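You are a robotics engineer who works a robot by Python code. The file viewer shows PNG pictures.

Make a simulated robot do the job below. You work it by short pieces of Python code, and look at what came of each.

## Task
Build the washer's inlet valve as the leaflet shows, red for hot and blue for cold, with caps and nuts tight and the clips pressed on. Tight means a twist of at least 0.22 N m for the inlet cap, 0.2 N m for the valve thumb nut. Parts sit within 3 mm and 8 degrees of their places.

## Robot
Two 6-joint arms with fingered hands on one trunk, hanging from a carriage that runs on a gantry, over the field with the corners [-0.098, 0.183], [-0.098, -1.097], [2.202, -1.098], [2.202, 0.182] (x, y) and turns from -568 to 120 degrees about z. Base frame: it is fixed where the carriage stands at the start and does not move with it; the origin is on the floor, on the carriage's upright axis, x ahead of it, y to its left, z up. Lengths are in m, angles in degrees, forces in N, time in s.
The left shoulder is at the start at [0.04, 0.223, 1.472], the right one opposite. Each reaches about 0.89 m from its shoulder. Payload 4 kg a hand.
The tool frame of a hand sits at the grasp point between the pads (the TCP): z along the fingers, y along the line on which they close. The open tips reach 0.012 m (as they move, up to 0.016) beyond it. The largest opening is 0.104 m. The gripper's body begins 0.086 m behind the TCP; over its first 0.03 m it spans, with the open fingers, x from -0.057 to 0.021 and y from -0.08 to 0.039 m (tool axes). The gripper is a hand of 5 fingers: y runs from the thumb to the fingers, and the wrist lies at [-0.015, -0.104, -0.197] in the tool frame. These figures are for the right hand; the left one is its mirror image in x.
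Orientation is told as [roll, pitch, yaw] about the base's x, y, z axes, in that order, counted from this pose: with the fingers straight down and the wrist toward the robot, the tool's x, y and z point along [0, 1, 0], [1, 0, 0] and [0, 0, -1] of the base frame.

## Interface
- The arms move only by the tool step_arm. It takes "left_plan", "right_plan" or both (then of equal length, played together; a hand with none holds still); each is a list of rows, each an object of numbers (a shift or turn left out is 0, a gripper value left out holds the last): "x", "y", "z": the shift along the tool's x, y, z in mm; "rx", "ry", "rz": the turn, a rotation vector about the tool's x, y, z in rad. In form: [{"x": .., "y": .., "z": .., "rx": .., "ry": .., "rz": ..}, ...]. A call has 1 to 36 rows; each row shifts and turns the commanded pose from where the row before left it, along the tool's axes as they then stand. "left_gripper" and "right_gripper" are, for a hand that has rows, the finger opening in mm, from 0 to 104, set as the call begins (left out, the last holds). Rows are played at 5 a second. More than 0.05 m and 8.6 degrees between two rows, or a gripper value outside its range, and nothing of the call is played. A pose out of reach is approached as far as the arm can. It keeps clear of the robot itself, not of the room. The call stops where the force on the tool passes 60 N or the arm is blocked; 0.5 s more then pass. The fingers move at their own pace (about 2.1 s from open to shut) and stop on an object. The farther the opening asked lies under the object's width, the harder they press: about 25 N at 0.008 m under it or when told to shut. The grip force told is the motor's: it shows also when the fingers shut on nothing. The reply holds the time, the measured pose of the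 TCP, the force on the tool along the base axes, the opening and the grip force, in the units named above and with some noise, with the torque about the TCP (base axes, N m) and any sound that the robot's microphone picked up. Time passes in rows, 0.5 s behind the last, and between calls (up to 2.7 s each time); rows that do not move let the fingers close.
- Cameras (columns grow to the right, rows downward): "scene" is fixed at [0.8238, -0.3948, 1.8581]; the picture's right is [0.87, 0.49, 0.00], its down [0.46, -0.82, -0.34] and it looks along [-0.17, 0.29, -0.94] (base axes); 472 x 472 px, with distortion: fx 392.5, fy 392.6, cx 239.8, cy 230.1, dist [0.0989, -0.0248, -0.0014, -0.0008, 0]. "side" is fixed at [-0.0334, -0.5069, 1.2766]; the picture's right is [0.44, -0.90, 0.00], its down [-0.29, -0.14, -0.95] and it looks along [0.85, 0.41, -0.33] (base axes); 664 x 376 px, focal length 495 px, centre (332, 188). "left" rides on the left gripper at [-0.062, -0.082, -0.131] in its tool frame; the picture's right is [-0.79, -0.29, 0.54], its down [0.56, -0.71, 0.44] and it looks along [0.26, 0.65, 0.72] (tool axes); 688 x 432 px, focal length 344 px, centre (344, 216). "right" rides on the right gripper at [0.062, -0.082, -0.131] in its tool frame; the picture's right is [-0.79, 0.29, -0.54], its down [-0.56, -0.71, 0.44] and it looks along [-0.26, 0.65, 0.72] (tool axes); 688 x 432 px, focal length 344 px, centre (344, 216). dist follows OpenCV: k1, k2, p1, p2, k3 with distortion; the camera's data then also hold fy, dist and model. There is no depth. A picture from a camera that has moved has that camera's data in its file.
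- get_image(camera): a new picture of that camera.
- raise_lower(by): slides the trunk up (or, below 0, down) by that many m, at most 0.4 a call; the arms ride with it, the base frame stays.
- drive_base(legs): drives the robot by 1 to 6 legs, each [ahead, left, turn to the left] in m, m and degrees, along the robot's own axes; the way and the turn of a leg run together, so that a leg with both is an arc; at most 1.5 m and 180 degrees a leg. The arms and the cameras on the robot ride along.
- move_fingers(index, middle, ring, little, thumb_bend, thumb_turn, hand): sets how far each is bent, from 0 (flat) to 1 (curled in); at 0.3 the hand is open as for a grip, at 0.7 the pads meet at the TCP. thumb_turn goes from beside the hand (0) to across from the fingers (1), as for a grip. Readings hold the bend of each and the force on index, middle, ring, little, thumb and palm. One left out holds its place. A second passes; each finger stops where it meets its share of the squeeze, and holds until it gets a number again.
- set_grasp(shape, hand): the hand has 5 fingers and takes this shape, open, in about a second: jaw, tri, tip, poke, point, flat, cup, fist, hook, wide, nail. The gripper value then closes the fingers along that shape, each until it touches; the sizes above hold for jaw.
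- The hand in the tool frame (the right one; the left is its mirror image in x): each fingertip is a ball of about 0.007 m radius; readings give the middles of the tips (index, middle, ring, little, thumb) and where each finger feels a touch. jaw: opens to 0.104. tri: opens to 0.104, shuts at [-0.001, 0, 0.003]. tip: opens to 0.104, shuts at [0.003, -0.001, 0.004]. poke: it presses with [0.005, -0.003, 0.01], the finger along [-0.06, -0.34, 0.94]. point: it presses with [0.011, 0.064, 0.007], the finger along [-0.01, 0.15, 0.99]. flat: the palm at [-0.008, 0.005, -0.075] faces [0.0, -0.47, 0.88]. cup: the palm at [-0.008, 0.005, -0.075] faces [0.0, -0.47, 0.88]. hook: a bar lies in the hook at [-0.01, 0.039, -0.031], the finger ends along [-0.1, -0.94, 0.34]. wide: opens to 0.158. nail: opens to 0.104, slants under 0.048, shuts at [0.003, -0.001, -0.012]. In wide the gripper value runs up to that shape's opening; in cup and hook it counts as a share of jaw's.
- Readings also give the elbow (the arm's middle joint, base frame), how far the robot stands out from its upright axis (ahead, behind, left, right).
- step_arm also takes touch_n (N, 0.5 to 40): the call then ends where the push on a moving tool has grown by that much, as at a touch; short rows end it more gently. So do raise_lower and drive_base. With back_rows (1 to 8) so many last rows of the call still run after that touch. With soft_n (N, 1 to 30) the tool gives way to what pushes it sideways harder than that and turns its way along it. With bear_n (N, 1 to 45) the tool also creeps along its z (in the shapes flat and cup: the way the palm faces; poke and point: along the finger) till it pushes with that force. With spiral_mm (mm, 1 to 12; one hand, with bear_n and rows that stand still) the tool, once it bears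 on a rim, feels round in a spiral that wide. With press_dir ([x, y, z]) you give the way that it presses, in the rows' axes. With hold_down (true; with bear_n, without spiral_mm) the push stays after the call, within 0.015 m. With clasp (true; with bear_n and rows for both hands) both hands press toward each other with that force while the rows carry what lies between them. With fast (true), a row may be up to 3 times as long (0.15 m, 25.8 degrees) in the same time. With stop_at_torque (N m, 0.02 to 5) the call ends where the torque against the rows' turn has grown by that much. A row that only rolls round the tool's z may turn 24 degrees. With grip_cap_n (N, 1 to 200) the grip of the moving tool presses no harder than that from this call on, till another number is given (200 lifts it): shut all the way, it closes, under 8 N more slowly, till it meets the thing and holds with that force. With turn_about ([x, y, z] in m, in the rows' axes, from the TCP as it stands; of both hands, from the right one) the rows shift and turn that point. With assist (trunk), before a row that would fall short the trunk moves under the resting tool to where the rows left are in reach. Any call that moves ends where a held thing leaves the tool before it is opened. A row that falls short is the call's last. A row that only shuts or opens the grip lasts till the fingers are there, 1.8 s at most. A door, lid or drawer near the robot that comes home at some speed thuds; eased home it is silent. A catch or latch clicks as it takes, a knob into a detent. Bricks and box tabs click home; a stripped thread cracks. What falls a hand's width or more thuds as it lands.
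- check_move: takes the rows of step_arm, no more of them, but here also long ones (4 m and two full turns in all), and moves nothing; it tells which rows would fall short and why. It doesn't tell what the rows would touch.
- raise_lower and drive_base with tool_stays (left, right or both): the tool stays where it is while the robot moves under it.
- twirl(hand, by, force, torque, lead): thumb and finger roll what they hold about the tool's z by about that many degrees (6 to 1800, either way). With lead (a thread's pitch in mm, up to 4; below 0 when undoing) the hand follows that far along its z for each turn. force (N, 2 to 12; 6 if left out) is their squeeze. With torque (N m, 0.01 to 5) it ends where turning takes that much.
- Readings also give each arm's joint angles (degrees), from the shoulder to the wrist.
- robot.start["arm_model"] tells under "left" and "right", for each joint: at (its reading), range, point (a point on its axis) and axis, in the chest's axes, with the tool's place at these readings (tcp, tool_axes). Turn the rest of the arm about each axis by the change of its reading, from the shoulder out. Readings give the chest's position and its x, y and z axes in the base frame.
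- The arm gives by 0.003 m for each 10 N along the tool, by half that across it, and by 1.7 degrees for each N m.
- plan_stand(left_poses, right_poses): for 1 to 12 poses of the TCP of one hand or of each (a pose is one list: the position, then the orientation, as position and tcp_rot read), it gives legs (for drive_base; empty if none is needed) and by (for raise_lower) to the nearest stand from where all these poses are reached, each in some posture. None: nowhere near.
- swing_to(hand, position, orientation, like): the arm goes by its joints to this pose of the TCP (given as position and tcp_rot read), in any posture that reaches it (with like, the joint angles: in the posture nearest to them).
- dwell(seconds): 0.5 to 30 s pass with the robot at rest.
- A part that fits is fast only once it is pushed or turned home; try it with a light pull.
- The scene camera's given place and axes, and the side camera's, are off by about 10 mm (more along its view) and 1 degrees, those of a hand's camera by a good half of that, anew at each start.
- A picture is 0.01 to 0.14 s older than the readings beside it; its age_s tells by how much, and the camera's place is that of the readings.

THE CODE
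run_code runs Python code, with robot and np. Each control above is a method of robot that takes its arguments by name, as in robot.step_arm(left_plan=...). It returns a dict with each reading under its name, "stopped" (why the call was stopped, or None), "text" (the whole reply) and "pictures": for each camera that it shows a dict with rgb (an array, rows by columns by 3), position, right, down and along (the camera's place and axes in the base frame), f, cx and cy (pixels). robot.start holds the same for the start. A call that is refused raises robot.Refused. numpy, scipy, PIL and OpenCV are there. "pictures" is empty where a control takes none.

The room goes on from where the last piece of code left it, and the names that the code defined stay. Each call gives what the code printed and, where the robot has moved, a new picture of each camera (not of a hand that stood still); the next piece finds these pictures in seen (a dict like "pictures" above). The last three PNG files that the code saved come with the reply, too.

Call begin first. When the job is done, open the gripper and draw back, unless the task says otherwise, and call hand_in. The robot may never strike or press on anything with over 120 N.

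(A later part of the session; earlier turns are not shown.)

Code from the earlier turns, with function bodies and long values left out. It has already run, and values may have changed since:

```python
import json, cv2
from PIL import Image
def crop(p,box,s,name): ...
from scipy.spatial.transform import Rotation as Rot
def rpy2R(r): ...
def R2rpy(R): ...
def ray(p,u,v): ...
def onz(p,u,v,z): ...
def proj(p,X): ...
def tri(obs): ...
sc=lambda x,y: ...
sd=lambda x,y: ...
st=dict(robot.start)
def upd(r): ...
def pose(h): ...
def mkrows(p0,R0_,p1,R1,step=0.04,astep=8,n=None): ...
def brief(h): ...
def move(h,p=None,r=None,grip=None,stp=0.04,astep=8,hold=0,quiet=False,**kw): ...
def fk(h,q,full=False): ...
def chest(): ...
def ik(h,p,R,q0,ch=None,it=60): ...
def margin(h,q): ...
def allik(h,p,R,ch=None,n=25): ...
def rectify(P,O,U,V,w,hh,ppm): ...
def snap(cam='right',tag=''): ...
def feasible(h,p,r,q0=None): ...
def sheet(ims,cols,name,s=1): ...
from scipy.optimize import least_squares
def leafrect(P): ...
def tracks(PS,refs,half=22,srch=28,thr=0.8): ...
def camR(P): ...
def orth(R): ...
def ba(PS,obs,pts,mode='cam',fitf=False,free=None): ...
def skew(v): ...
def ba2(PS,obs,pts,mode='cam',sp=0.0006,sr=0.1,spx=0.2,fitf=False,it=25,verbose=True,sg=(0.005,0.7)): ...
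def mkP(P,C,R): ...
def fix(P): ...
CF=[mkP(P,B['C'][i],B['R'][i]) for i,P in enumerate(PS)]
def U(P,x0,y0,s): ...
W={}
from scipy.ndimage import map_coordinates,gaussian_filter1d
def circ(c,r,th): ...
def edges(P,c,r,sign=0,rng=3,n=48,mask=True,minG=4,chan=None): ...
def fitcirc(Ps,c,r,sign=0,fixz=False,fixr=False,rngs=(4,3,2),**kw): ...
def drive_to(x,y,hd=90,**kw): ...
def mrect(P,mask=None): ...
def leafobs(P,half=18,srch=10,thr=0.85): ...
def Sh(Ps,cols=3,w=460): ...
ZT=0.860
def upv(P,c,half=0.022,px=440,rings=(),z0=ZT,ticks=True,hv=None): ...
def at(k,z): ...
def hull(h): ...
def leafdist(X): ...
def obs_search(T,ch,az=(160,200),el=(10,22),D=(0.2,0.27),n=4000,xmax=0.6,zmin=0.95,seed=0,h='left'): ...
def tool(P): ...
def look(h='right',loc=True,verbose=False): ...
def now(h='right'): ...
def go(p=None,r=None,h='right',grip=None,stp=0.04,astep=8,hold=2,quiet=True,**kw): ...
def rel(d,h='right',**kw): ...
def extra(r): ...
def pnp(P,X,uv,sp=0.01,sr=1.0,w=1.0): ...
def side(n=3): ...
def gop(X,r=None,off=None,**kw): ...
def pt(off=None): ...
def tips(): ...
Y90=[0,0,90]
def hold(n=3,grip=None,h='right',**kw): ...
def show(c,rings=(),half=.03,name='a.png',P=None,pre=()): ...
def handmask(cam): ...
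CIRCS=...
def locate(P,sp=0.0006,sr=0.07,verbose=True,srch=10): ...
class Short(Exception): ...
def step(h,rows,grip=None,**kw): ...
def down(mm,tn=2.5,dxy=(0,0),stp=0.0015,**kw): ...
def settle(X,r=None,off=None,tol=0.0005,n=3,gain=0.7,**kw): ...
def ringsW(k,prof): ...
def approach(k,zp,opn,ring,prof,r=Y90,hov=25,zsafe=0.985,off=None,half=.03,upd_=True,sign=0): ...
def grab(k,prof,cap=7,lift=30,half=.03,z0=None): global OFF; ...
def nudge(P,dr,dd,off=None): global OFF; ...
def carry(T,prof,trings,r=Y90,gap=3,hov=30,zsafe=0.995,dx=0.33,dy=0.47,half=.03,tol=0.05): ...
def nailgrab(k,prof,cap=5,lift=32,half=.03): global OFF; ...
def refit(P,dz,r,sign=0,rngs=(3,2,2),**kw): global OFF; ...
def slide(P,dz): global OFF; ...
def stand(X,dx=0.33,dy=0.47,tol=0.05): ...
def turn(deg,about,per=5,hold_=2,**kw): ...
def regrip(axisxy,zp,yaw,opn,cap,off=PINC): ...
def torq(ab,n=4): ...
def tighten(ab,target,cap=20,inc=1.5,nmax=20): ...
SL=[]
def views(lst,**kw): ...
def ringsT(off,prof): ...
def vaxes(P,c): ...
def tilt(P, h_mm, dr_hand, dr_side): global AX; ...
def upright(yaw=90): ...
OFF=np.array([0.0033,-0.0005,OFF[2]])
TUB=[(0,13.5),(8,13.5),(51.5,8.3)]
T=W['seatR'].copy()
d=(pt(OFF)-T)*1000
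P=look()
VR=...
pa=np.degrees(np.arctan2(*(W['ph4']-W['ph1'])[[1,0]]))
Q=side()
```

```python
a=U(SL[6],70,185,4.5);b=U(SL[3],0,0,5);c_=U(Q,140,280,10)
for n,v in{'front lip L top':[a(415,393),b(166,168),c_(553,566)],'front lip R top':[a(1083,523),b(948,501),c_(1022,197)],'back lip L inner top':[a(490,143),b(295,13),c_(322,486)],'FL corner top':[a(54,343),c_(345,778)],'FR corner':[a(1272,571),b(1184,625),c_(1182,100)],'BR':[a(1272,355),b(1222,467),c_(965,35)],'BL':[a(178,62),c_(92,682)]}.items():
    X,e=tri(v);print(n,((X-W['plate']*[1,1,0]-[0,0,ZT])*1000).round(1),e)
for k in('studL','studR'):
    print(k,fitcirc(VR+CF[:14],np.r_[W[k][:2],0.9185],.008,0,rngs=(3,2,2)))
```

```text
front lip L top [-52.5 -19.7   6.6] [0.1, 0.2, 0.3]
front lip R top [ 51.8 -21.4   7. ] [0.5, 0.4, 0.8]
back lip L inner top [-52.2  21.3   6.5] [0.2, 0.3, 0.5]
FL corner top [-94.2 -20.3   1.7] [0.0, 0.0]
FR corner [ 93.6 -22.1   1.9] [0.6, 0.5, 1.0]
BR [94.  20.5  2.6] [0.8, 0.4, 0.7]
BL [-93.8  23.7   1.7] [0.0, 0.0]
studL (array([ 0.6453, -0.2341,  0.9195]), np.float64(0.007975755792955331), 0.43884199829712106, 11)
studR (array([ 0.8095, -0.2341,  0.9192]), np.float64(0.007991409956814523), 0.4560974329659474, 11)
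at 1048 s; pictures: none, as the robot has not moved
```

```python
go([0.72,-0.22,1.01],Y90);upd(robot.set_grasp(shape='tri',hand='right'));hold(4,43)
t43=np.array(st['right_fingertips']);print(t43,st['right_width']);hold(4,56);print(np.array(st['right_fingertips']))
TRI=np.array([-0.0008,-0.0005,0.0035])
stand(W['plate'],dx=0.33,dy=0.50);look()
X=at('plate',11);Rp=[0,0,90+pa]
gop(X+[0,0,.09],Rp,TRI);look();gop(X+[0,0,.03],Rp,TRI,touch_n=3,stp=0.02);P0=look()
for k,r in(('ph1',.0036),('ph2',.0107)): print(k,(fitcirc([P0],W[k],r,fixz=True,fixr=True,mask=False)[0]-W[k])*1000)
gop(X,None,TRI,touch_n=2,stp=0.008);P=settle(X,Rp,TRI,touch_n=2)
Q=side();u,v=proj(Q,X).astype(int);crop(Q,(u-65,v-85,u+65,v+40),8,'c.png');brief('right')
```

```text
[[ 0.0088  0.0285  0.0038]
 [-0.0104  0.0292  0.0032]
 [-0.0261 -0.0069 -0.055 ]
 [-0.0413 -0.0092 -0.0621]
 [ 0.0013 -0.0297  0.0026]] 0.0425
[[ 0.009   0.0349  0.0041]
 [-0.0102  0.0355  0.0039]
 [-0.0261 -0.0069 -0.055 ]
 [-0.0413 -0.0092 -0.0621]
 [-0.0001 -0.0354  0.0024]]
base [0.1218, -0.7158, 1.4147] None
base [0.1247, -0.5717, 1.4144] None
ph1 [0.1204 0.0559 0.    ]
ph2 [0.4377 0.2178 0.    ]
settled err mm [-0.22 -0.01  0.32] rpy [-0.16 -0.32 89.5 ]
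right t 1064.3 p [0.453, -0.0713, 0.8746] r [-0.1, -0.3, 89.5] F [0.3, -0.5, -0.3] T [0.0, 0.03, 0.0] w 0.0536 g 0.2 ff [0.0, 0.1, 0.0, 0.1, 0.0, 0.0] stop None
at 1064 s; pictures: scene, right, left, side, c.png
```

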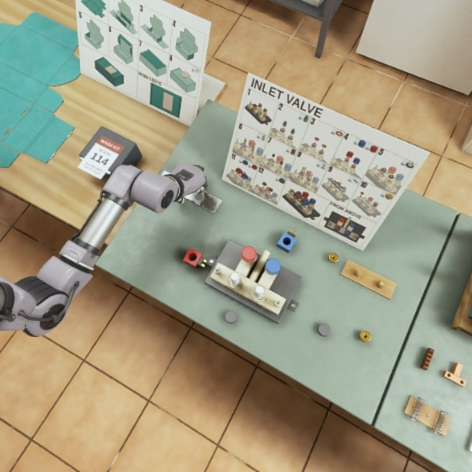

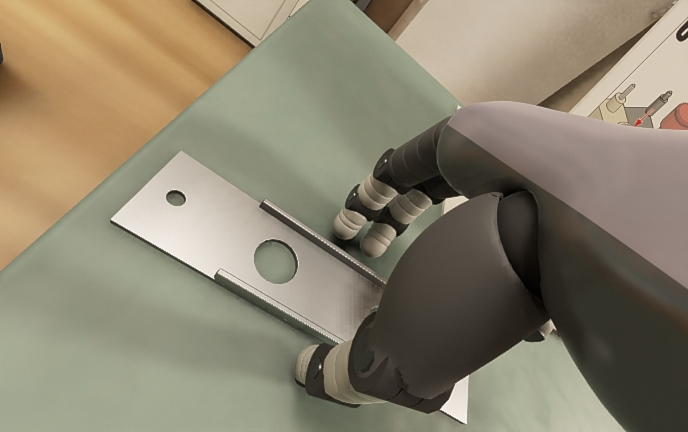

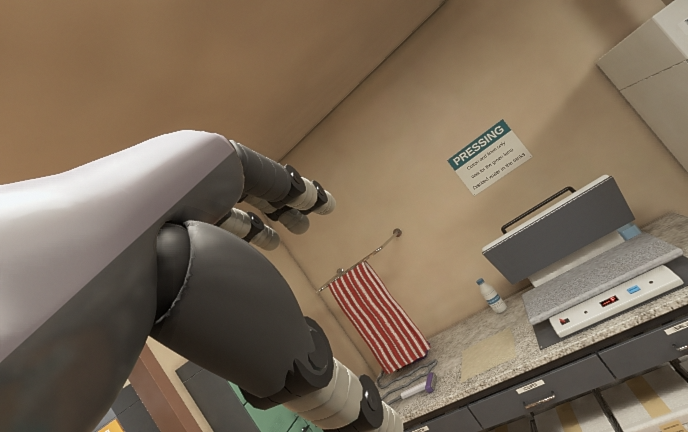

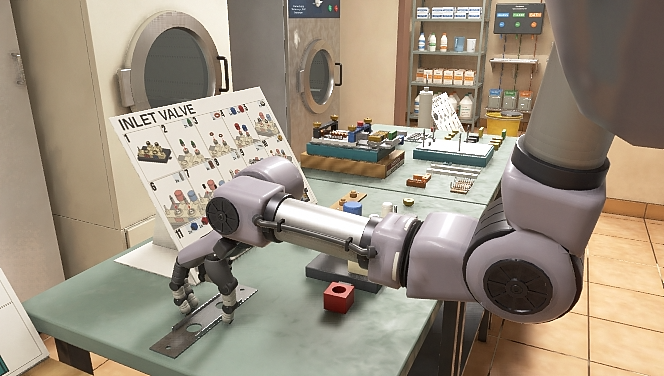

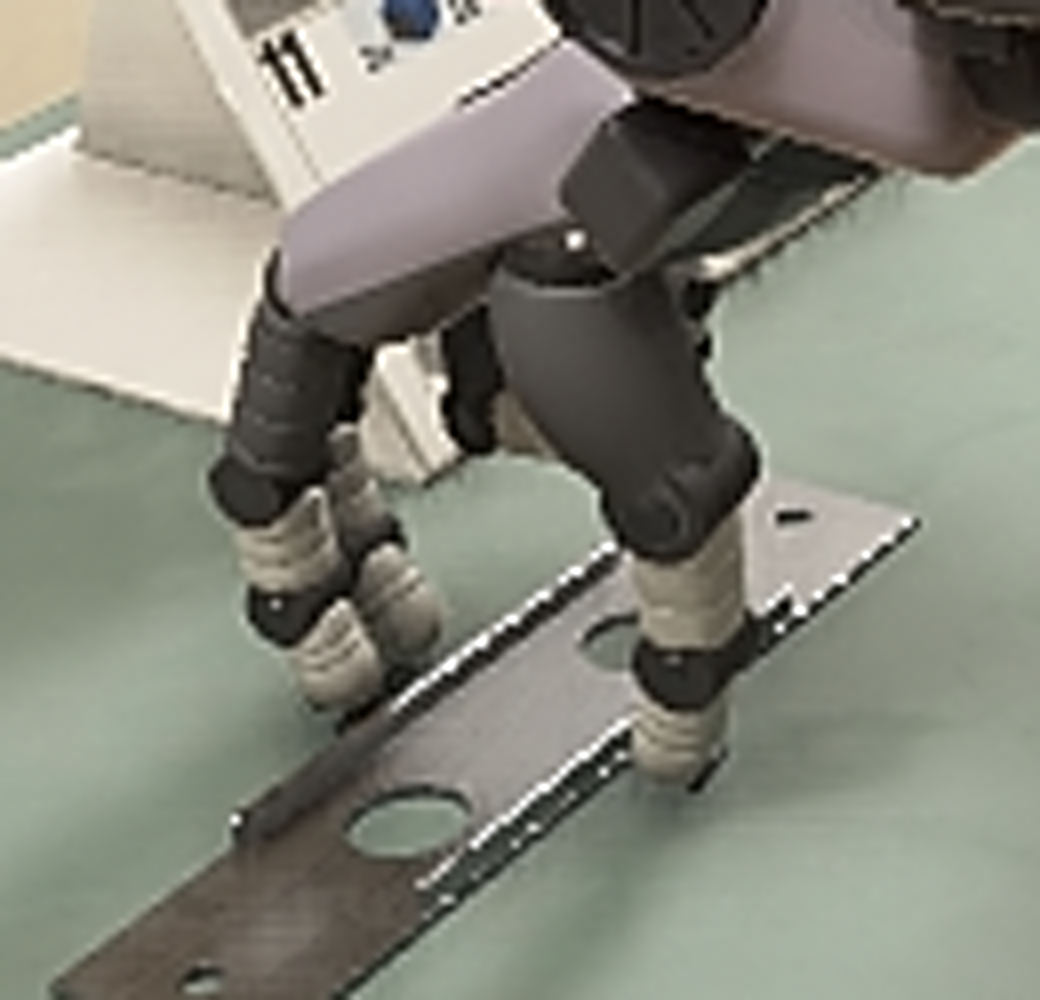

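```python
r=hold(5,bear_n=3);brief('right')
r=hold(7,0,grip_cap_n=10,bear_n=3);brief('right');print(np.array(st['right_fingertips']),[l for l in r['text'].split('\n') if 'right_touch' in l])
P1=look();p,R=now();print(p)
h1=fitcirc([P1],W['ph1'],.0036,fixz=True,fixr=True,mask=False,rngs=(5,3,2));h2=fitcirc([P1],W['ph2'],.0107,fixz=True,fixr=True,mask=False,rngs=(5,3,2));print(h1,h2)
rel([0,0,16],stp=0.004);P=look();brief('right');print(upd(robot.dwell(seconds=2))['right_ft_force'])
Q=side();u,v=proj(Q,X).astype(int);crop(Q,(u-65,v-85,u+65,v+45),8,'c.png')
```

```text
right t 1065.5 p [0.4544, -0.0697, 0.8733] r [-0.1, -0.3, 89.5] F [0.4, 0.4, 4.2] T [-0.09, -0.03, 0.01] w 0.0543 g 0.1 ff [0.0, 0.9, 0.0, 0.1, 2.6, 0.0] stop None
right t 1067.4 p [0.4544, -0.0699, 0.8734] r [-0.1, -0.2, 89.5] F [-0.6, 0.1, 2.4] T [-0.08, 0.06, 0.02] w 0.0377 g 9.9 ff [5.4, 4.3, 0.0, 0.0, 11.8, 0.0] stop None
[[ 0.0078  0.0257  0.0034]
 [-0.0095  0.0253  0.0042]
 [-0.0253 -0.0067 -0.0631]
 [-0.0417 -0.0087 -0.0674]
 [ 0.0006 -0.0292  0.0029]] ['right_touch: [[0.0079, 0.021, 0.0056], [-0.0106, 0.0198, 0.0043], -, -, [-0.0004, -0.0265, 0.0057]]']
[ 0.4547 -0.0698  0.873 ]
(array([ 0.3734, -0.0703,  0.8625]), np.float64(0.0036000196490872573), 0.3717344154750335, 1) (array([ 0.4239, -0.0711,  0.8625]), np.float64(0.010700009742606834), 0.19184892428764794, 1)
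right t 1069.0 p [0.4526, -0.0728, 0.8873] r [-0.1, -0.3, 89.5] F [-0.3, 0.7, -2.4] T [0.04, 0.02, 0.01] w 0.0375 g 10.2 ff [4.6, 4.3, 0.0, 0.0, 8.8, 0.0] stop None
[0.9, -0.3, -1.5]
at 1071 s; pictures: scene, right, side, c.png
```

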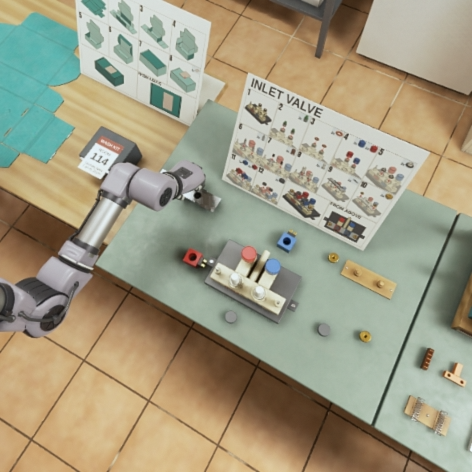

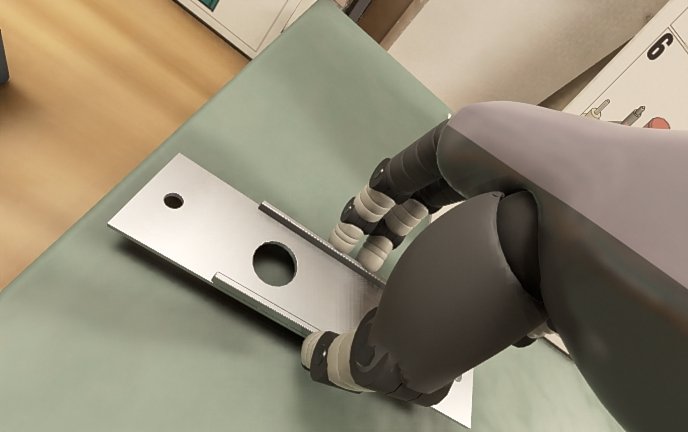

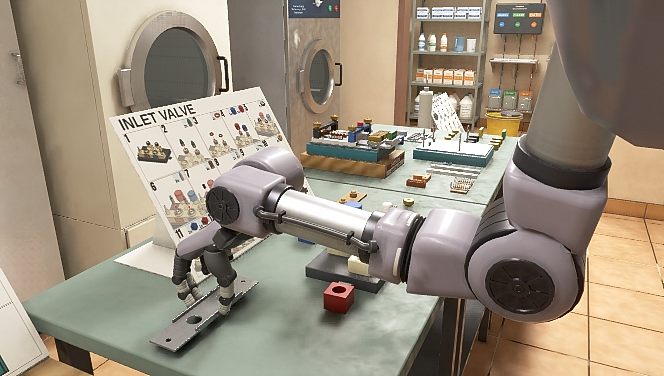

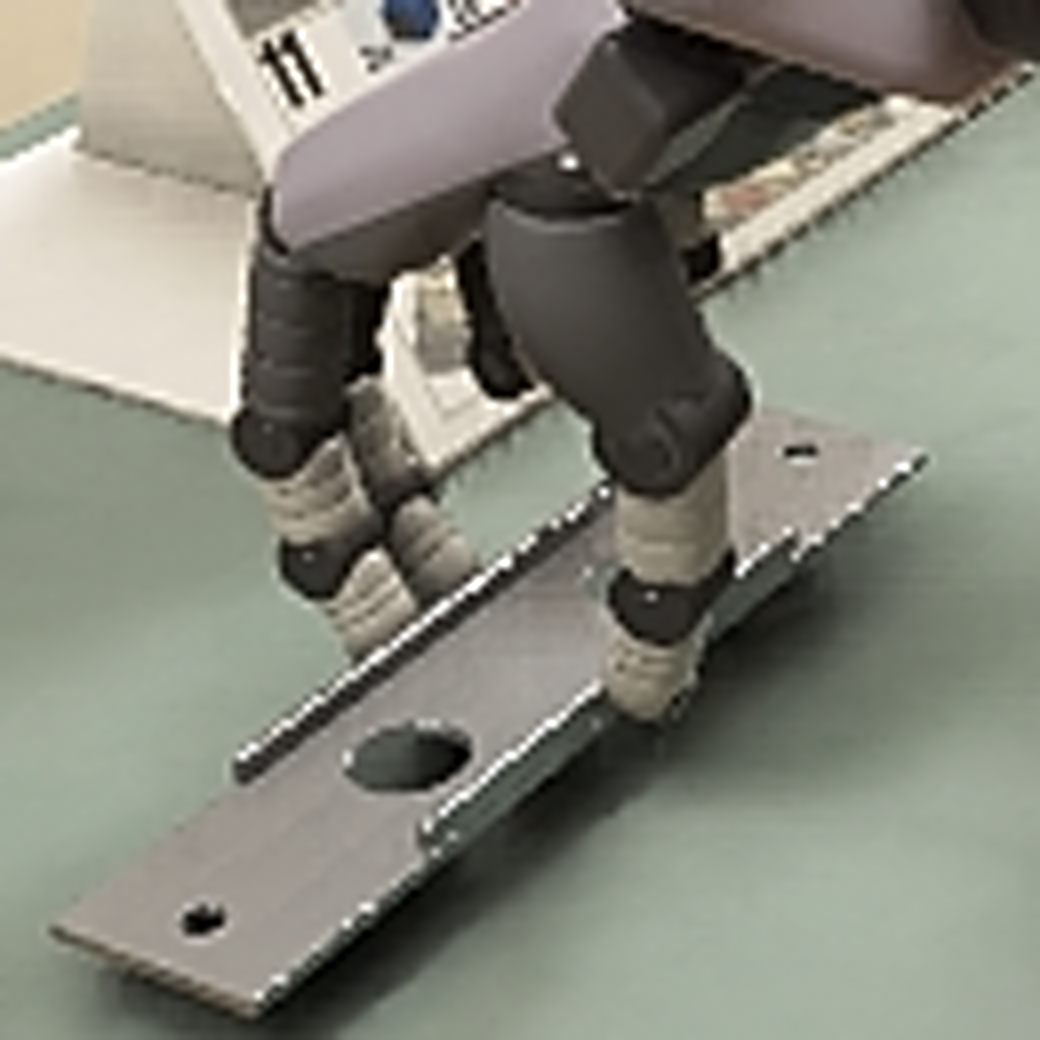

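```python
def seg(a,b,n=14):
    a=np.array(a,float)/1000;b=np.array(b,float)/1000;t=np.linspace(.08,.92,n)[:,None]
    return a+(b-a)*t,np.tile((b-a)/np.linalg.norm(b-a),(n,1))
def cir(c,r,n=28):
    th=np.arange(n)*2*np.pi/n;return circ(np.array(c)/1000,r/1000,th),np.c_[-np.sin(th),np.cos(th),0*th]
def model(*parts): return np.concatenate([p[0] for p in parts]),np.concatenate([p[1] for p in parts])
def fitmodel(views_,t,R,rngs=(5,3,2),st_=(0.002,0.002,0.002),sr_=(2,2,2),verbose=True):
    x=np.zeros(6);st_=np.array(st_);sr_=np.radians(sr_)
    def tf(x): return t+x[:3]*st_,Rot.from_rotvec(x[3:]*sr_).as_matrix()@R
    for rng in rngs:
        D=[];tt,RR=tf(x)
        for P,(M,Tn) in views_:
            uv=proj(P,M@RR.T+tt);tg=proj(P,(M+Tn*1e-4)@RR.T+tt)-uv;tg/=np.linalg.norm(tg,axis=1)[:,None];nr=np.c_[tg[:,1],-tg[:,0]]
            s=np.arange(-rng,rng+.01,.25);Qp=uv[:,None]+s[None,:,None]*nr[:,None];im=P['rgb'].astype(float)
            pr=np.stack([map_coordinates(im[...,k],[Qp[...,1],Qp[...,0]],order=1,mode='nearest') for k in range(3)],-1)
            g=np.linalg.norm(gaussian_filter1d(pr,2,axis=1,order=1,mode='nearest'),axis=2)*4/1.7
            j=g.argmax(1);ok=(j>0)&(j<len(s)-1)&(g.max(1)>4)&(uv[:,0]>3)&(uv[:,1]>3)&(uv[:,0]<im.shape[1]-4)&(uv[:,1]<im.shape[0]-4)
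            D.append((P,M[ok],(uv+s[j][:,None]*nr)[ok],nr[ok]))
        def f(x):
            tt,RR=tf(x);r=np.concatenate([((proj(P,M@RR.T+tt)-E)*nr).sum(1) for P,M,E,nr in D])/0.5
            return np.r_[np.sign(r)*np.sqrt(np.log1p(r*r)),x]
        s_=least_squares(f,x);x=s_.x
    if verbose: print('fit d',(x[:3]*st_*1000).round(2),np.degrees(x[3:]*sr_).round(2),'res',np.median(np.abs(s_.fun[:-6])).round(2))
    return tf(x)
def overlay(P,M,t,R,box,s):
    x0,y0,x1,y1=box;im=cv2.resize(P['rgb'][y0:y1,x0:x1],None,fx=s,fy=s,interpolation=cv2.INTER_CUBIC)
    for u,v in (proj(P,M@R.T+t)-[x0,y0]+.5)*s-.5: cv2.circle(im,(int(round(u*8)),int(round(v*8))),10,(0,255,255),-1,cv2.LINE_AA,3)
    return im
PM=model(seg([-94,-21.6,2],[-94,21.6,2]),seg([-94,21.6,2],[-54,21.6,2]),seg([-94,-21.6,2],[-54,-21.6,2]),cir([-82,0,2],3.6,14),cir([-32,0,2],10.7),seg([-52,21.6,7],[-18,21.6,7]),seg([-52,-21.6,7],[-18,-21.6,7]),seg([86,-21.6,2],[94,-21.6,2],4),seg([94,-21.6,2],[94,-8,2],5))
Rpl=Rot.from_euler('z',pa,degrees=True).as_matrix()
t1,R1=fitmodel([(P1,PM)],at('plate',0),Rpl)
p1,Rt1=tool(P1);p,R=tool(P)
t2,R2=fitmodel([(P,PM)],p+R@Rt1.T@(t1-p1),R@Rt1.T@R1)
print('in tool before',Rt1.T@(t1-p1),'now',R.T@(t2-p),Rot.from_matrix(R2).as_euler('xyz',degrees=True))
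sheet([overlay(P1,PM[0],t1,R1,(90,130,490,432),2.5),overlay(P,PM[0],t2,R2,(90,130,490,432),2.5)],1,'a.png')
```

```text
fit d [ 0.8  -0.88  1.8 ] [ 1.22 -0.1  -0.19] res 0.53
fit d [ 0.19  0.26 -0.64] [ 0.89 -0.98  0.13] res 0.44
in tool before [-0.001  -0.0024  0.0112] now [-0.0012 -0.0022  0.0118] [ 2.1829 -1.053  -0.6206]
at 1071 s; pictures: a.png
```

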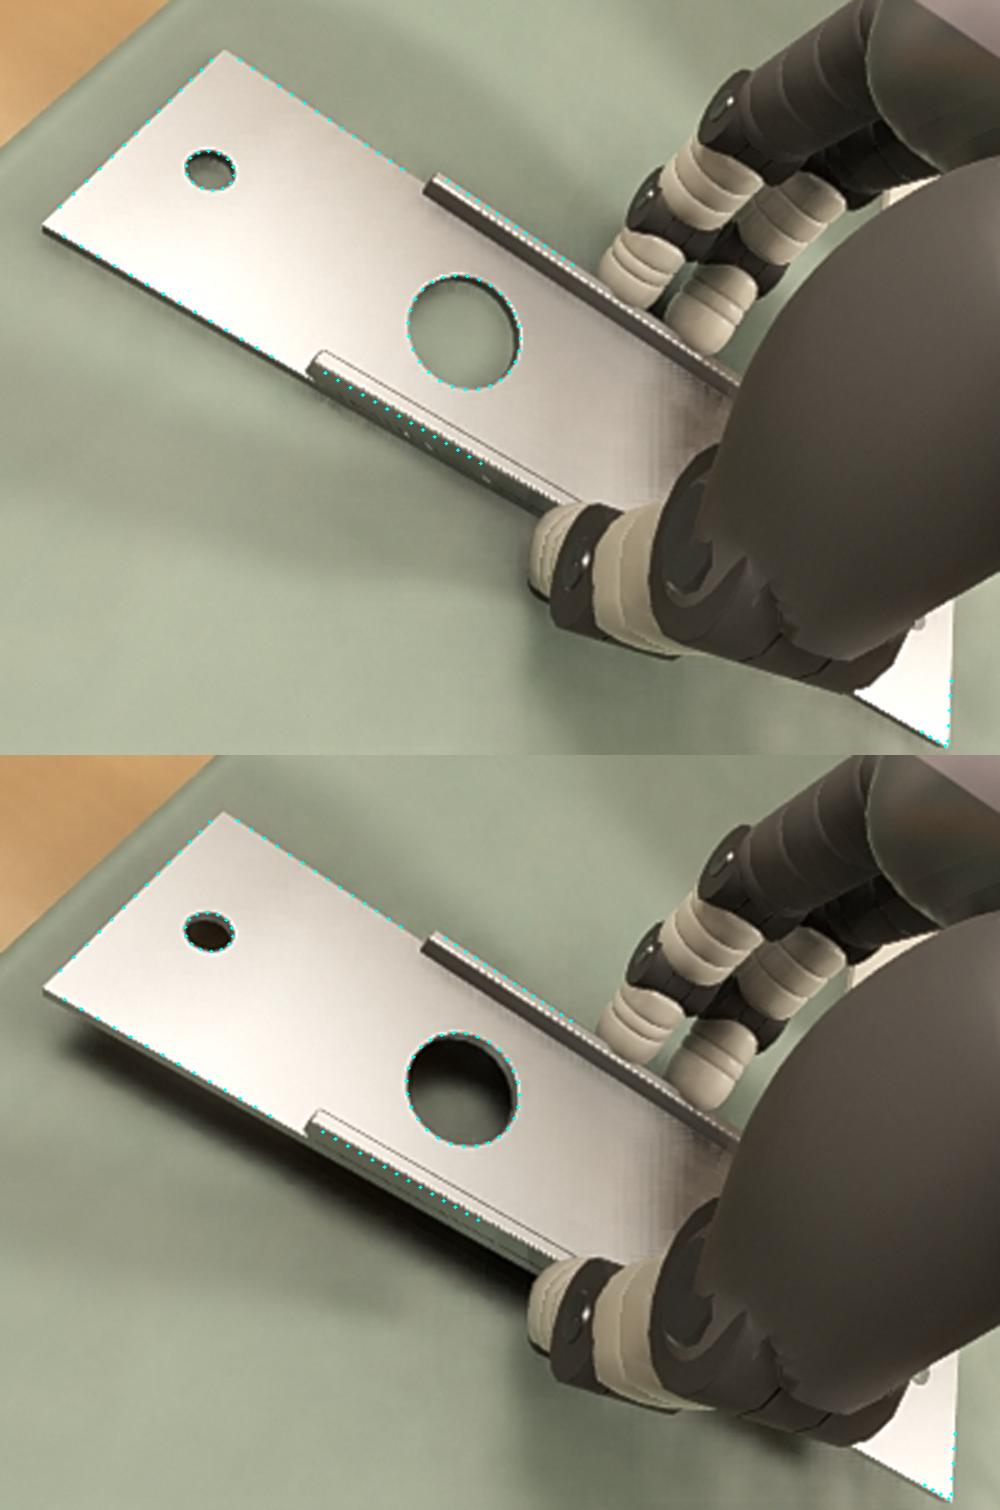

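```python
import inspect
brief('right')
```

```text
right t 1071.0 p [0.4526, -0.0728, 0.8872] r [-0.1, -0.3, 89.5] F [0.9, -0.3, -1.5] T [0.02, 0.03, 0.01] w 0.0375 g 10.0 ff [4.5, 4.3, 0.1, 0.1, 8.6, 0.0] stop None
at 1071 s; pictures: none, as the robot has not moved
```

```python
print(CIRCS)
print({k:np.round(v,4) for k,v in W.items()})
print(t2,R2rpy(R2) if False else Rot.from_matrix(R2).as_euler('xyz',degrees=True))
print(PM[0].shape,PM[0].min(0),PM[0].max(0))
```

```text
{'seatL': (array([ 0.6952, -0.2342,  0.9135]), np.float64(0.014521090254331005), 1), 'seatR': (array([ 0.7592, -0.2342,  0.9136]), np.float64(0.014453276297145724), 1), 'screwR': (array([ 0.8441, -0.2124,  0.8664]), np.float64(0.004317947263183399), 0)}
{'inL': array([ 0.6951, -0.1672,  0.934 ]), 'inR': array([ 0.7592, -0.1672,  0.934 ]), 'seatL': array([ 0.6952, -0.2342,  0.9135]), 'seatR': array([ 0.7592, -0.2342,  0.9136]), 'studL': array([ 0.6453, -0.2342,  0.9403]), 'studR': array([ 0.8094, -0.2341,  0.9401]), 'screwR': array([ 0.8441, -0.2124,  0.8664]), 'baseBL': array([ 0.6237, -0.1422,  0.8803]), 'baseBR': array([ 0.8313, -0.1399,  0.8775]), 'coilB': array([ 0.7569, -0.078 ,  0.8874]), 'studbL': array([ 0.6439, -0.2336,  0.917 ]), 'studbR': array([ 0.8094, -0.2338,  0.9197]), 'strA': array([ 0.8187, -0.0739,  0.886 ]), 'strB': array([ 1.0312, -0.2683,  0.886 ]), 'nutA': array([ 0.8791, -0.055 ,  0.873 ]), 'nutB': array([ 1.0233, -0.1957,  0.8735]), 'wshA': array([ 0.9785, -0.134 ,  0.8626]), 'capR': array([0.9952, 0.025 , 0.886 ]), 'tubeB': array([ 0.893 , -0.1251,  0.9113]), 'clipB': array([ 0.9334, -0.228 ,  0.8728]), 'capB': array([ 0.9668, -0.2852,  0.886 ]), 'pegA': array([ 0.9471, -0.0604,  0.8771]), 'pegB': array([ 1.0078, -0.0611,  0.8764]), 'wshB': array([ 0.9567, -0.1695,  0.8628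]), 'diaA': array([ 0.4887, -0.2402,  0.8738]), 'plA': array([0.3928, 0.0195, 0.892 ]), 'plB': array([ 0.4546, -0.1394,  0.8906]), 'sprA': array([ 0.5843, -0.326 ,  0.8781]), 'sprB': array([ 0.6598, -0.0949,  0.8757]), 'tubeA': array([ 0.5648, -0.1678,  0.9112]), 'coilR': array([ 0.5667, -0.2296,  0.8877]), 'ph1': array([ 0.373 , -0.0702,  0.8625]), 'ph2': array([ 0.4229, -0.0709,  0.8625]), 'ph3': array([ 0.4869, -0.0716,  0.8625]), 'ph4': array([ 0.5368, -0.072 ,  0.8625]), 'clipA': array([ 0.723 , -0.311 ,  0.8738]), 'diaB': array([ 0.8933, -0.2859,  0.8717]), 'cupL': array([ 0.695 , -0.2348,  0.9178]), 'cupR': array([ 0.76  , -0.2344,  0.9177]), 'shL': array([ 0.6944, -0.2354,  0.9341]), 'shR': array([ 0.759 , -0.2358,  0.9344]), 'pinL': array([ 0.6946, -0.2349,  0.9427]), 'pinR': array([ 0.7591, -0.2351,  0.9427]), 'sprL': array([ 0.6939, -0.2344,  0.9499]), 'sprR': array([ 0.7589, -0.2348,  0.9499]), 'ttL': array([ 0.6947, -0.2349,  0.9624]), 'ttR': array([ 0.7588, -0.2346,  0.9618]), 'plate': array([ 0.4549, -0.0713,  0.8625])}
[ 0.4546 -0.0747  0.876 ] [ 2.1829 -1.053  -0.6206]
(121, 3) [-0.094  -0.0216  0.002 ] [0.094  0.0216 0.007 ]
at 1071 s; pictures: none, as the robot has not moved
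```

```python
OFF=np.array([-0.0015,-0.0015,0.013]);AX=np.array([0,0,-1.])
look()
rel([0,-8,40],stp=0.01);rel([0,-30,40],stp=0.015);rel([0,-60,40],stp=0.015);brief('right')
PC=np.array([0.7272,-0.2342,0.9193])
stand(PC,0.34,0.48);P=look(verbose=True);brief('right')
Image.fromarray(P['rgb']).save('a.png')
```

```text
right t 1073.2 p [0.4536, -0.0792, 0.9287] r [-0.1, -0.2, 89.5] F [0.8, 1.0, -0.1] T [0.01, 0.01, 0.0] w 0.0151 g 0.0 ff [0.1, 0.0, 0.0, 0.0, 0.1, 0.0] stop stopped in row 2 (right hand): the held thing left the tool; the commanded pose is now the measured one
right t 1075.2 p [0.4535, -0.1401, 0.9678] r [-0.1, -0.3, 89.5] F [1.4, -0.2, 0.2] T [-0.04, -0.02, 0.03] w 0.0 g 10.2 ff [0.0, 0.1, 0.0, 0.0, 0.0, 0.0] stop None
base [0.1247, -0.7144, 1.4143] None
base [0.3859, -0.7139, 1.4132] None
loc n 63 1 d [ 0.25 -0.6   0.22] [ 0.01 -0.04  0.08]
right t 1079.3 p [0.7148, -0.284, 0.9674] r [-0.1, -0.3, 89.4] F [0.3, 0.2, 0.1] T [-0.03, -0.03, 0.03] w 0.0 g 9.8 ff [0.0, 0.0, 0.0, 0.0, 0.1, 0.1] stop None
at 1079 s; pictures: scene, right, left, side, a.png
```

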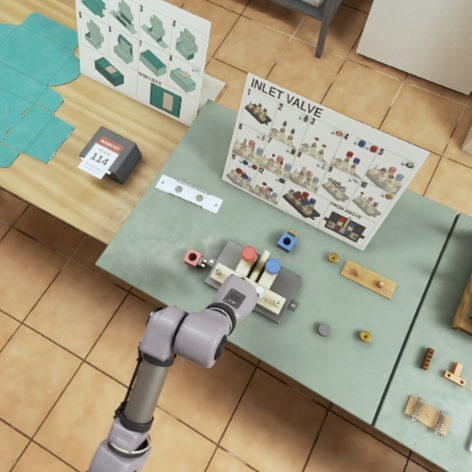

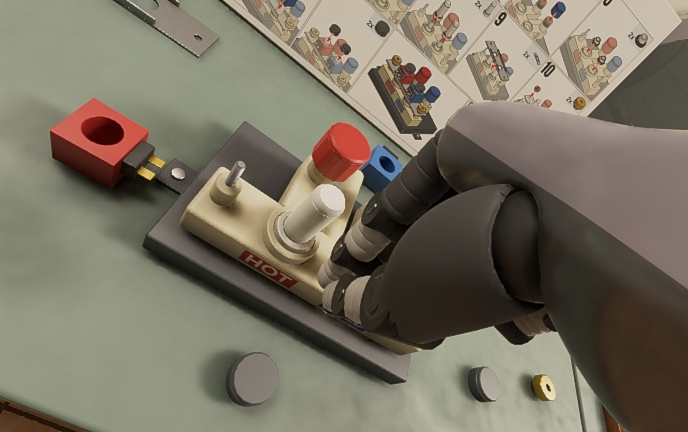

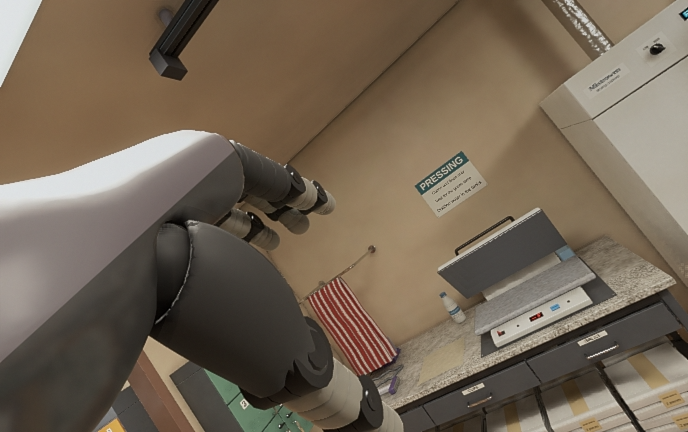

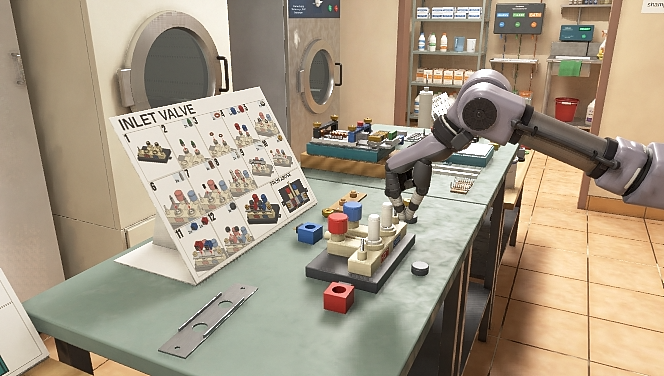

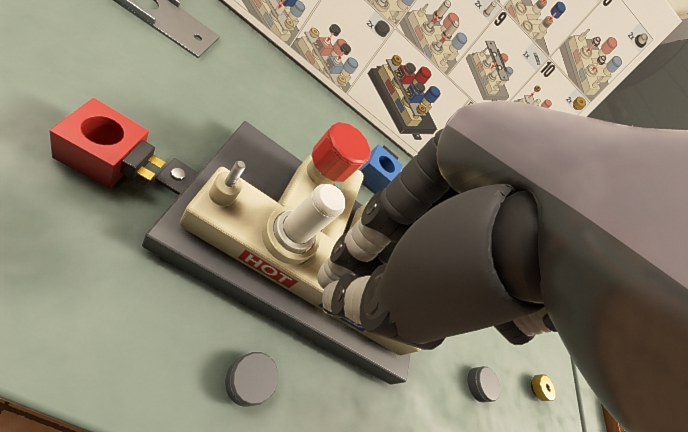

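```python
class Lost(Exception): pass
def step(h,rows,grip=None,**kw):
    a={h+'_plan':rows}
    if grip is not None: a[h+'_gripper']=grip
    r=upd(robot.step_arm(**a,**kw))
    for l in r['text'].split('\n'):
        if 'out of reach' in l: raise Short(l)
        if any(w in l for w in('sound','click','thud','crack','heard')): print('NOTE',l)
    if r['stopped'] and 'left the tool' in r['stopped']:
        brief(h);raise Lost(r['stopped'])
    return r
rel([0,0,45],stp=0.02)
stand([0.455,-0.075],0.34,0.48)
robot.set_grasp(shape='nail',hand='right')
r=hold(4,56);look()
go([0.455,-0.085,0.94],[0,0,90],stp=0.03)
P=look(verbose=True);S_=side()
print(tips())
t3,R3=t1.copy(),R1.copy()
sheet([overlay(P,PM[0],t3,R3,(0,0,688,432),2)],1,'a.png')
```

```text
base [0.1155, -0.7153, 1.4134] None
base [0.1158, -0.5534, 1.4152] None
loc n 1 0 d [0. 0. 0.] [0. 0. 0.]
(array([ 0.0089,  0.0336, -0.0061]), array([ 0.0004, -0.0361, -0.0075]))
at 1090 s; pictures: scene, right, left, side, a.png
```

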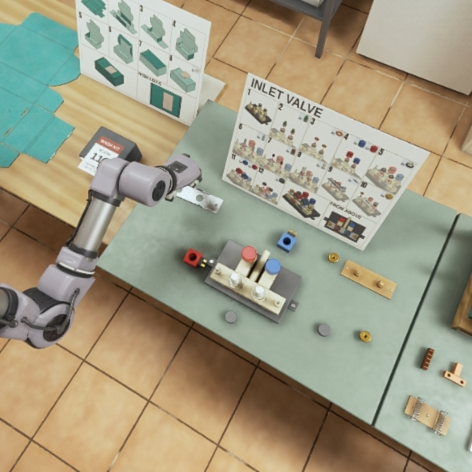

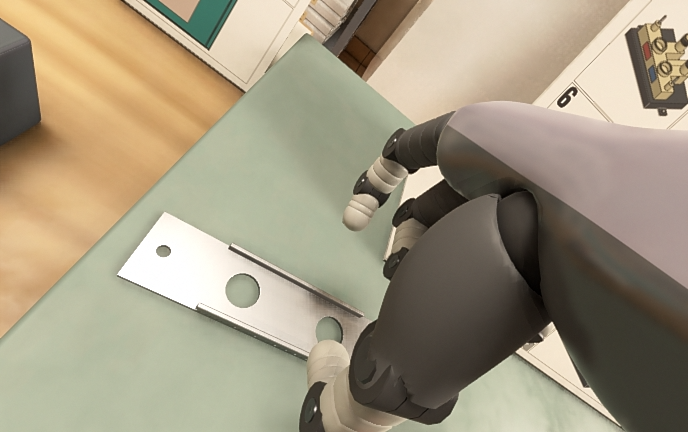

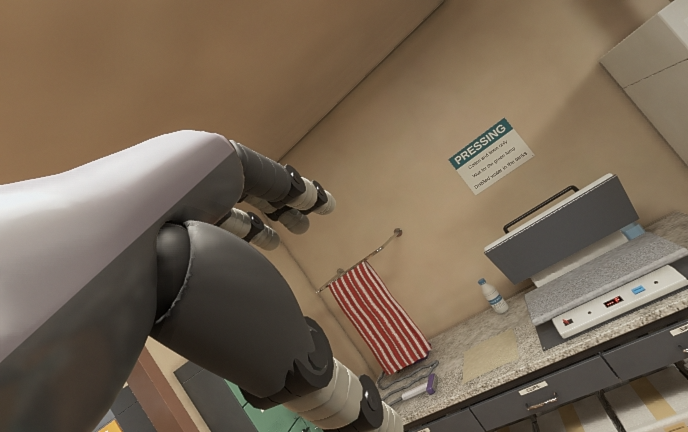

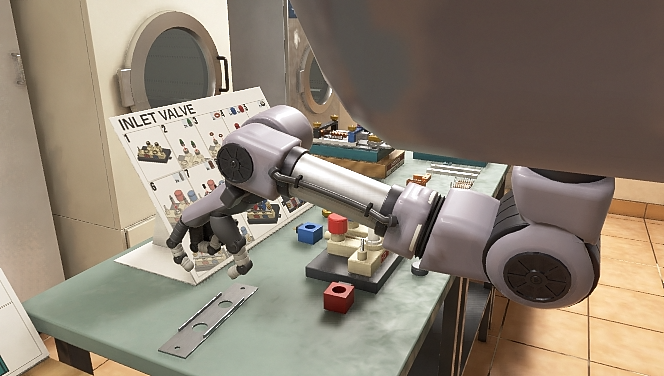

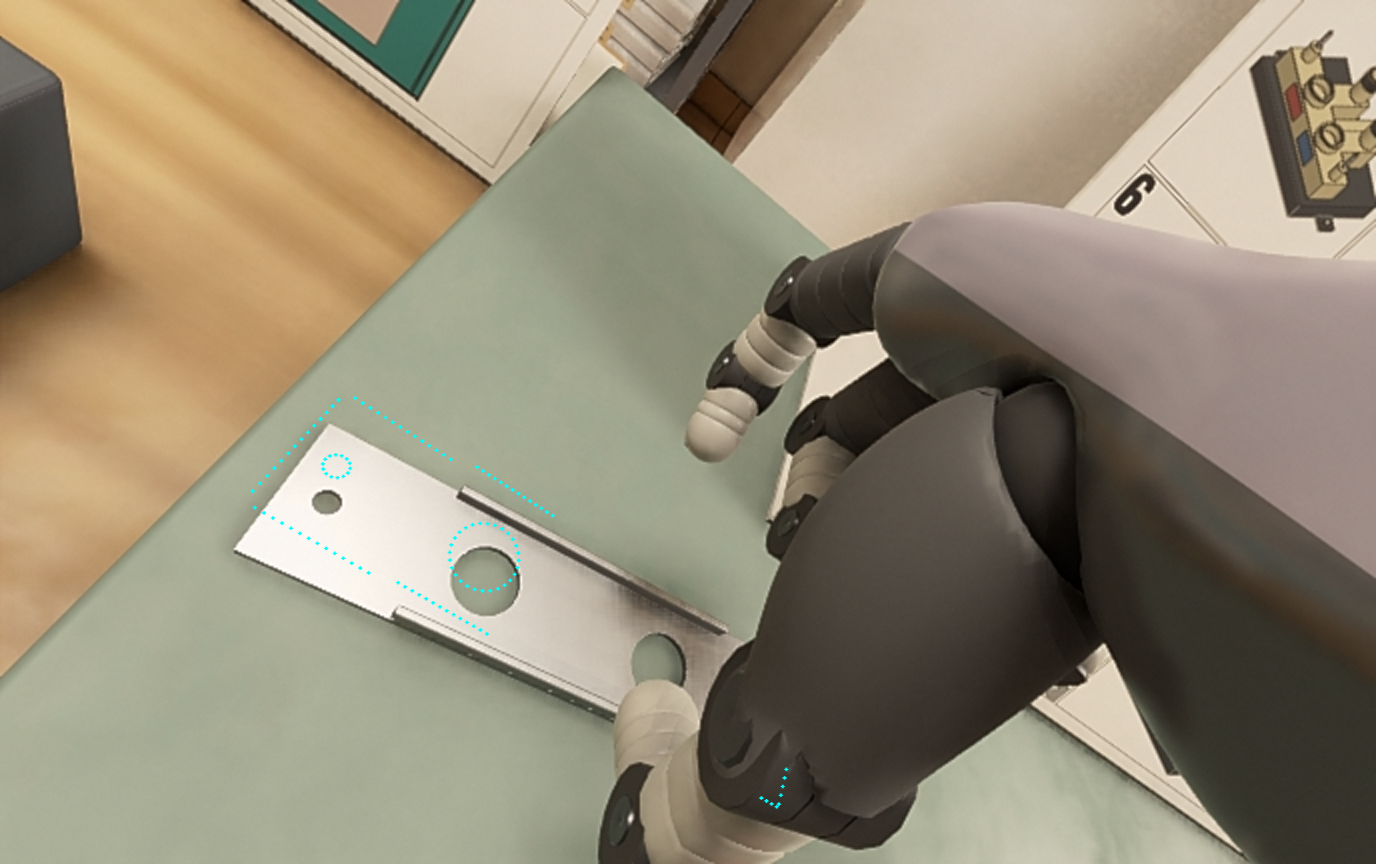

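```python
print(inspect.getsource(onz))
hs=np.array([onz(P,uv,ZT+0.002) for uv in [(163.2,250.8),(242.3,290.3),(328.7,332.3)]]);print(hs,np.diff(hs,axis=0))
d=hs[2]-hs[0];pa=np.degrees(np.arctan2(d[1],d[0]));R3=Rot.from_euler('z',pa,degrees=True).as_matrix()
t3=np.r_[(hs[1]+hs[2])[:2]/2,ZT];print(pa,t3)
PM2=model(cir([-82,0,2],3.6,14),cir([-32,0,2],10.7),seg([-94,-21.5,1],[-94,21.5,1]),seg([-94,21.5,2],[-54,21.5,2]),seg([-94,-21.5,1],[-54,-21.5,1]),seg([-52,21.5,7],[52,21.5,7],24),seg([-52,-21.5,0],[20,-21.5,0],20))
t3,R3=fitmodel([(P,PM2)],t3,R3,st_=(0.002,0.002,0.00001),sr_=(0.01,0.01,2))
pa=Rot.from_matrix(R3).as_euler('xyz',degrees=True)[2];print(t3,pa)
sheet([overlay(P,PM2[0],t3,R3,(100,190,400,390),4)],1,'a.png')
for g in (52,48,44,40,36):
    hold(3,g);print(g,st['right_width'],tips())
hold(3,54)
```

```text
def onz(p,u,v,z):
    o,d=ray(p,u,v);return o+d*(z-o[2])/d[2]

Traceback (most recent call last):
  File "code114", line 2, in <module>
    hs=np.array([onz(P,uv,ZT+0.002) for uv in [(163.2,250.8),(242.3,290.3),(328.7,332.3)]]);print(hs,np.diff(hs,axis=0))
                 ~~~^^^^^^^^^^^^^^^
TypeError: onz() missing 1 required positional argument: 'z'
at 1090 s; pictures: none, as the robot has not moved
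```

```python
hs=np.array([onz(P,*uv,ZT+0.002) for uv in [(163.2,250.8),(242.3,290.3),(328.7,332.3)]]);print(hs,np.diff(hs,axis=0))
d=hs[2]-hs[0];pa=np.degrees(np.arctan2(d[1],d[0]));R3=Rot.from_euler('z',pa,degrees=True).as_matrix()
t3=np.r_[(hs[1]+hs[2])[:2]/2,ZT];print(pa,t3)
PM2=model(cir([-82,0,2],3.6,14),cir([-32,0,2],10.7),seg([-94,-21.5,1],[-94,21.5,1]),seg([-94,21.5,2],[-54,21.5,2]),seg([-94,-21.5,1],[-54,-21.5,1]),seg([-52,21.5,7],[52,21.5,7],24),seg([-52,-21.5,0],[20,-21.5,0],20))
t3,R3=fitmodel([(P,PM2)],t3,R3,st_=(0.002,0.002,0.00001),sr_=(0.01,0.01,2))
pa=Rot.from_matrix(R3).as_euler('xyz',degrees=True)[2];print(t3,pa)
sheet([overlay(P,PM2[0],t3,R3,(100,190,400,390),4)],1,'a.png')
for g in (52,48,44,40,36):
    hold(3,g);print(g,st['right_width'],tips())
hold(3,54)
```

```text
[[ 0.3779 -0.081   0.862 ]
 [ 0.4279 -0.0778  0.862 ]
 [ 0.4918 -0.073   0.862 ]] [[0.05   0.0032 0.    ]
 [0.0639 0.0048 0.    ]]
4.025909396032394 [ 0.4599 -0.0754  0.86  ]
fit d [-0.31 -0.81  0.  ] [ 0.    0.   -0.66] res 0.85
[ 0.4596 -0.0762  0.86  ] 3.3693580578835323
52 0.0521 (array([ 0.0091,  0.0319, -0.0091]), array([ 0.    , -0.0333, -0.0098]))
48 0.0478 (array([ 0.0089,  0.0292, -0.0122]), array([ 0.0001, -0.031 , -0.0132]))
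44 0.0421 (array([ 0.0088,  0.0272, -0.011 ]), array([ 0.0001, -0.0296, -0.0132]))
40 0.0406 (array([ 0.0078,  0.0264, -0.0121]), array([ 0.001 , -0.0271, -0.0124]))
36 0.0357 (array([ 0.0081,  0.0245, -0.0124]), array([ 0.0012, -0.0267, -0.0131]))
at 1096 s; pictures: scene, side, a.png
```

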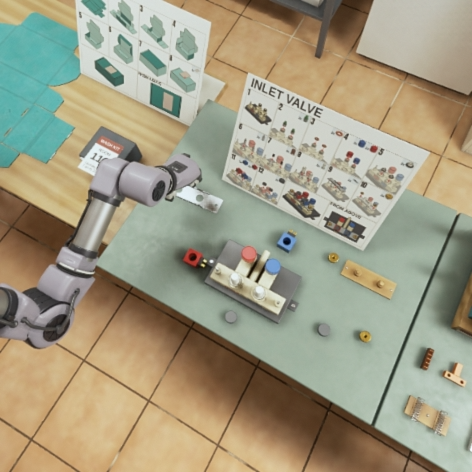

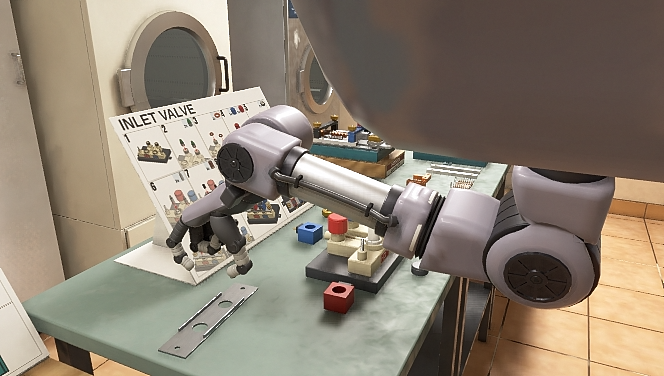

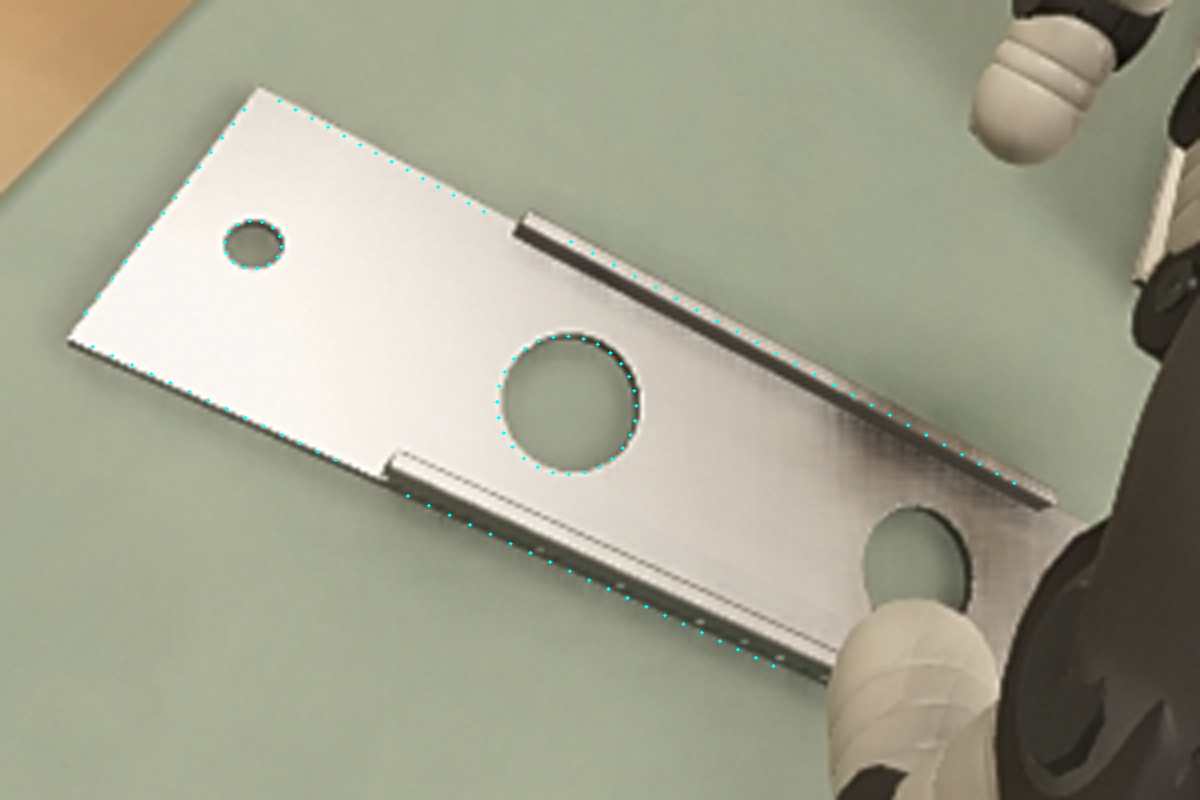

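```python
t3=np.array([0.4599,-0.0754,ZT]);pa=4.0;R3=Rot.from_euler('z',pa,degrees=True).as_matrix()
NP=np.array([0.0045,-0.001,-0.0125])
hold(3,52)
gop(t3+[0,0,0.035],[0,0,85.5],NP,stp=0.015,touch_n=3);P=settle(t3+[0,0,0.035],[0,0,85.5],NP,n=2)
hs=[fitcirc([P],t3+R3@np.array([x,0,0.002]),r,0,fixz=True,fixr=True,mask=False,rngs=(4,3,2)) for x,r in((-0.082,0.0036),(-0.032,0.0104))];print([(h[0]-t3-R3@np.array([x,0,0.002])).round(4) for h,x in zip(hs,(-0.082,-0.032))])
r=down(30,2,stp=0.004);brief('right');P=look();p,R=now();print([(p+R@t).round(4) for t in tips()])
sheet([overlay(P,PM2[0],t3,R3,(150,100,450,400),3),upv(side(),t3+[0,0,.01],.05,px=600)],2,'a.png')
```

```text
settled err mm [-0.18  1.32  0.72] rpy [-0.    0.13 85.76]
[array([-0.0012, -0.0003,  0.    ]), array([-0.0006, -0.0004,  0.    ])]
right t 1103.6 p [0.464, -0.0733, 0.8582] r [0.0, 0.1, 85.8] F [0.3, -0.2, 1.1] T [0.02, 0.0, 0.02] w 0.0521 g 0.0 ff [0.9, 0.0, 0.0, 0.0, 0.0, 0.0] stop stopped in row 8 (right hand): the force on the tool changed by as much as was asked; the commanded pose now lies on the row's line, as far along as the tool got
right t 1103.6 p [0.464, -0.0733, 0.8582] r [0.0, 0.1, 85.8] F [0.3, -0.2, 1.1] T [0.02, 0.0, 0.02] w 0.0521 g 0.0 ff [0.9, 0.0, 0.0, 0.0, 0.0, 0.0] stop stopped in row 8 (right hand): the force on the tool changed by as much as was asked; the commanded pose now lies on the row's line, as far along as the tool got
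[array([ 0.4574, -0.0417,  0.8674]), array([ 0.4618, -0.108 ,  0.8682])]
at 1104 s; pictures: scene, right, side, a.png
```

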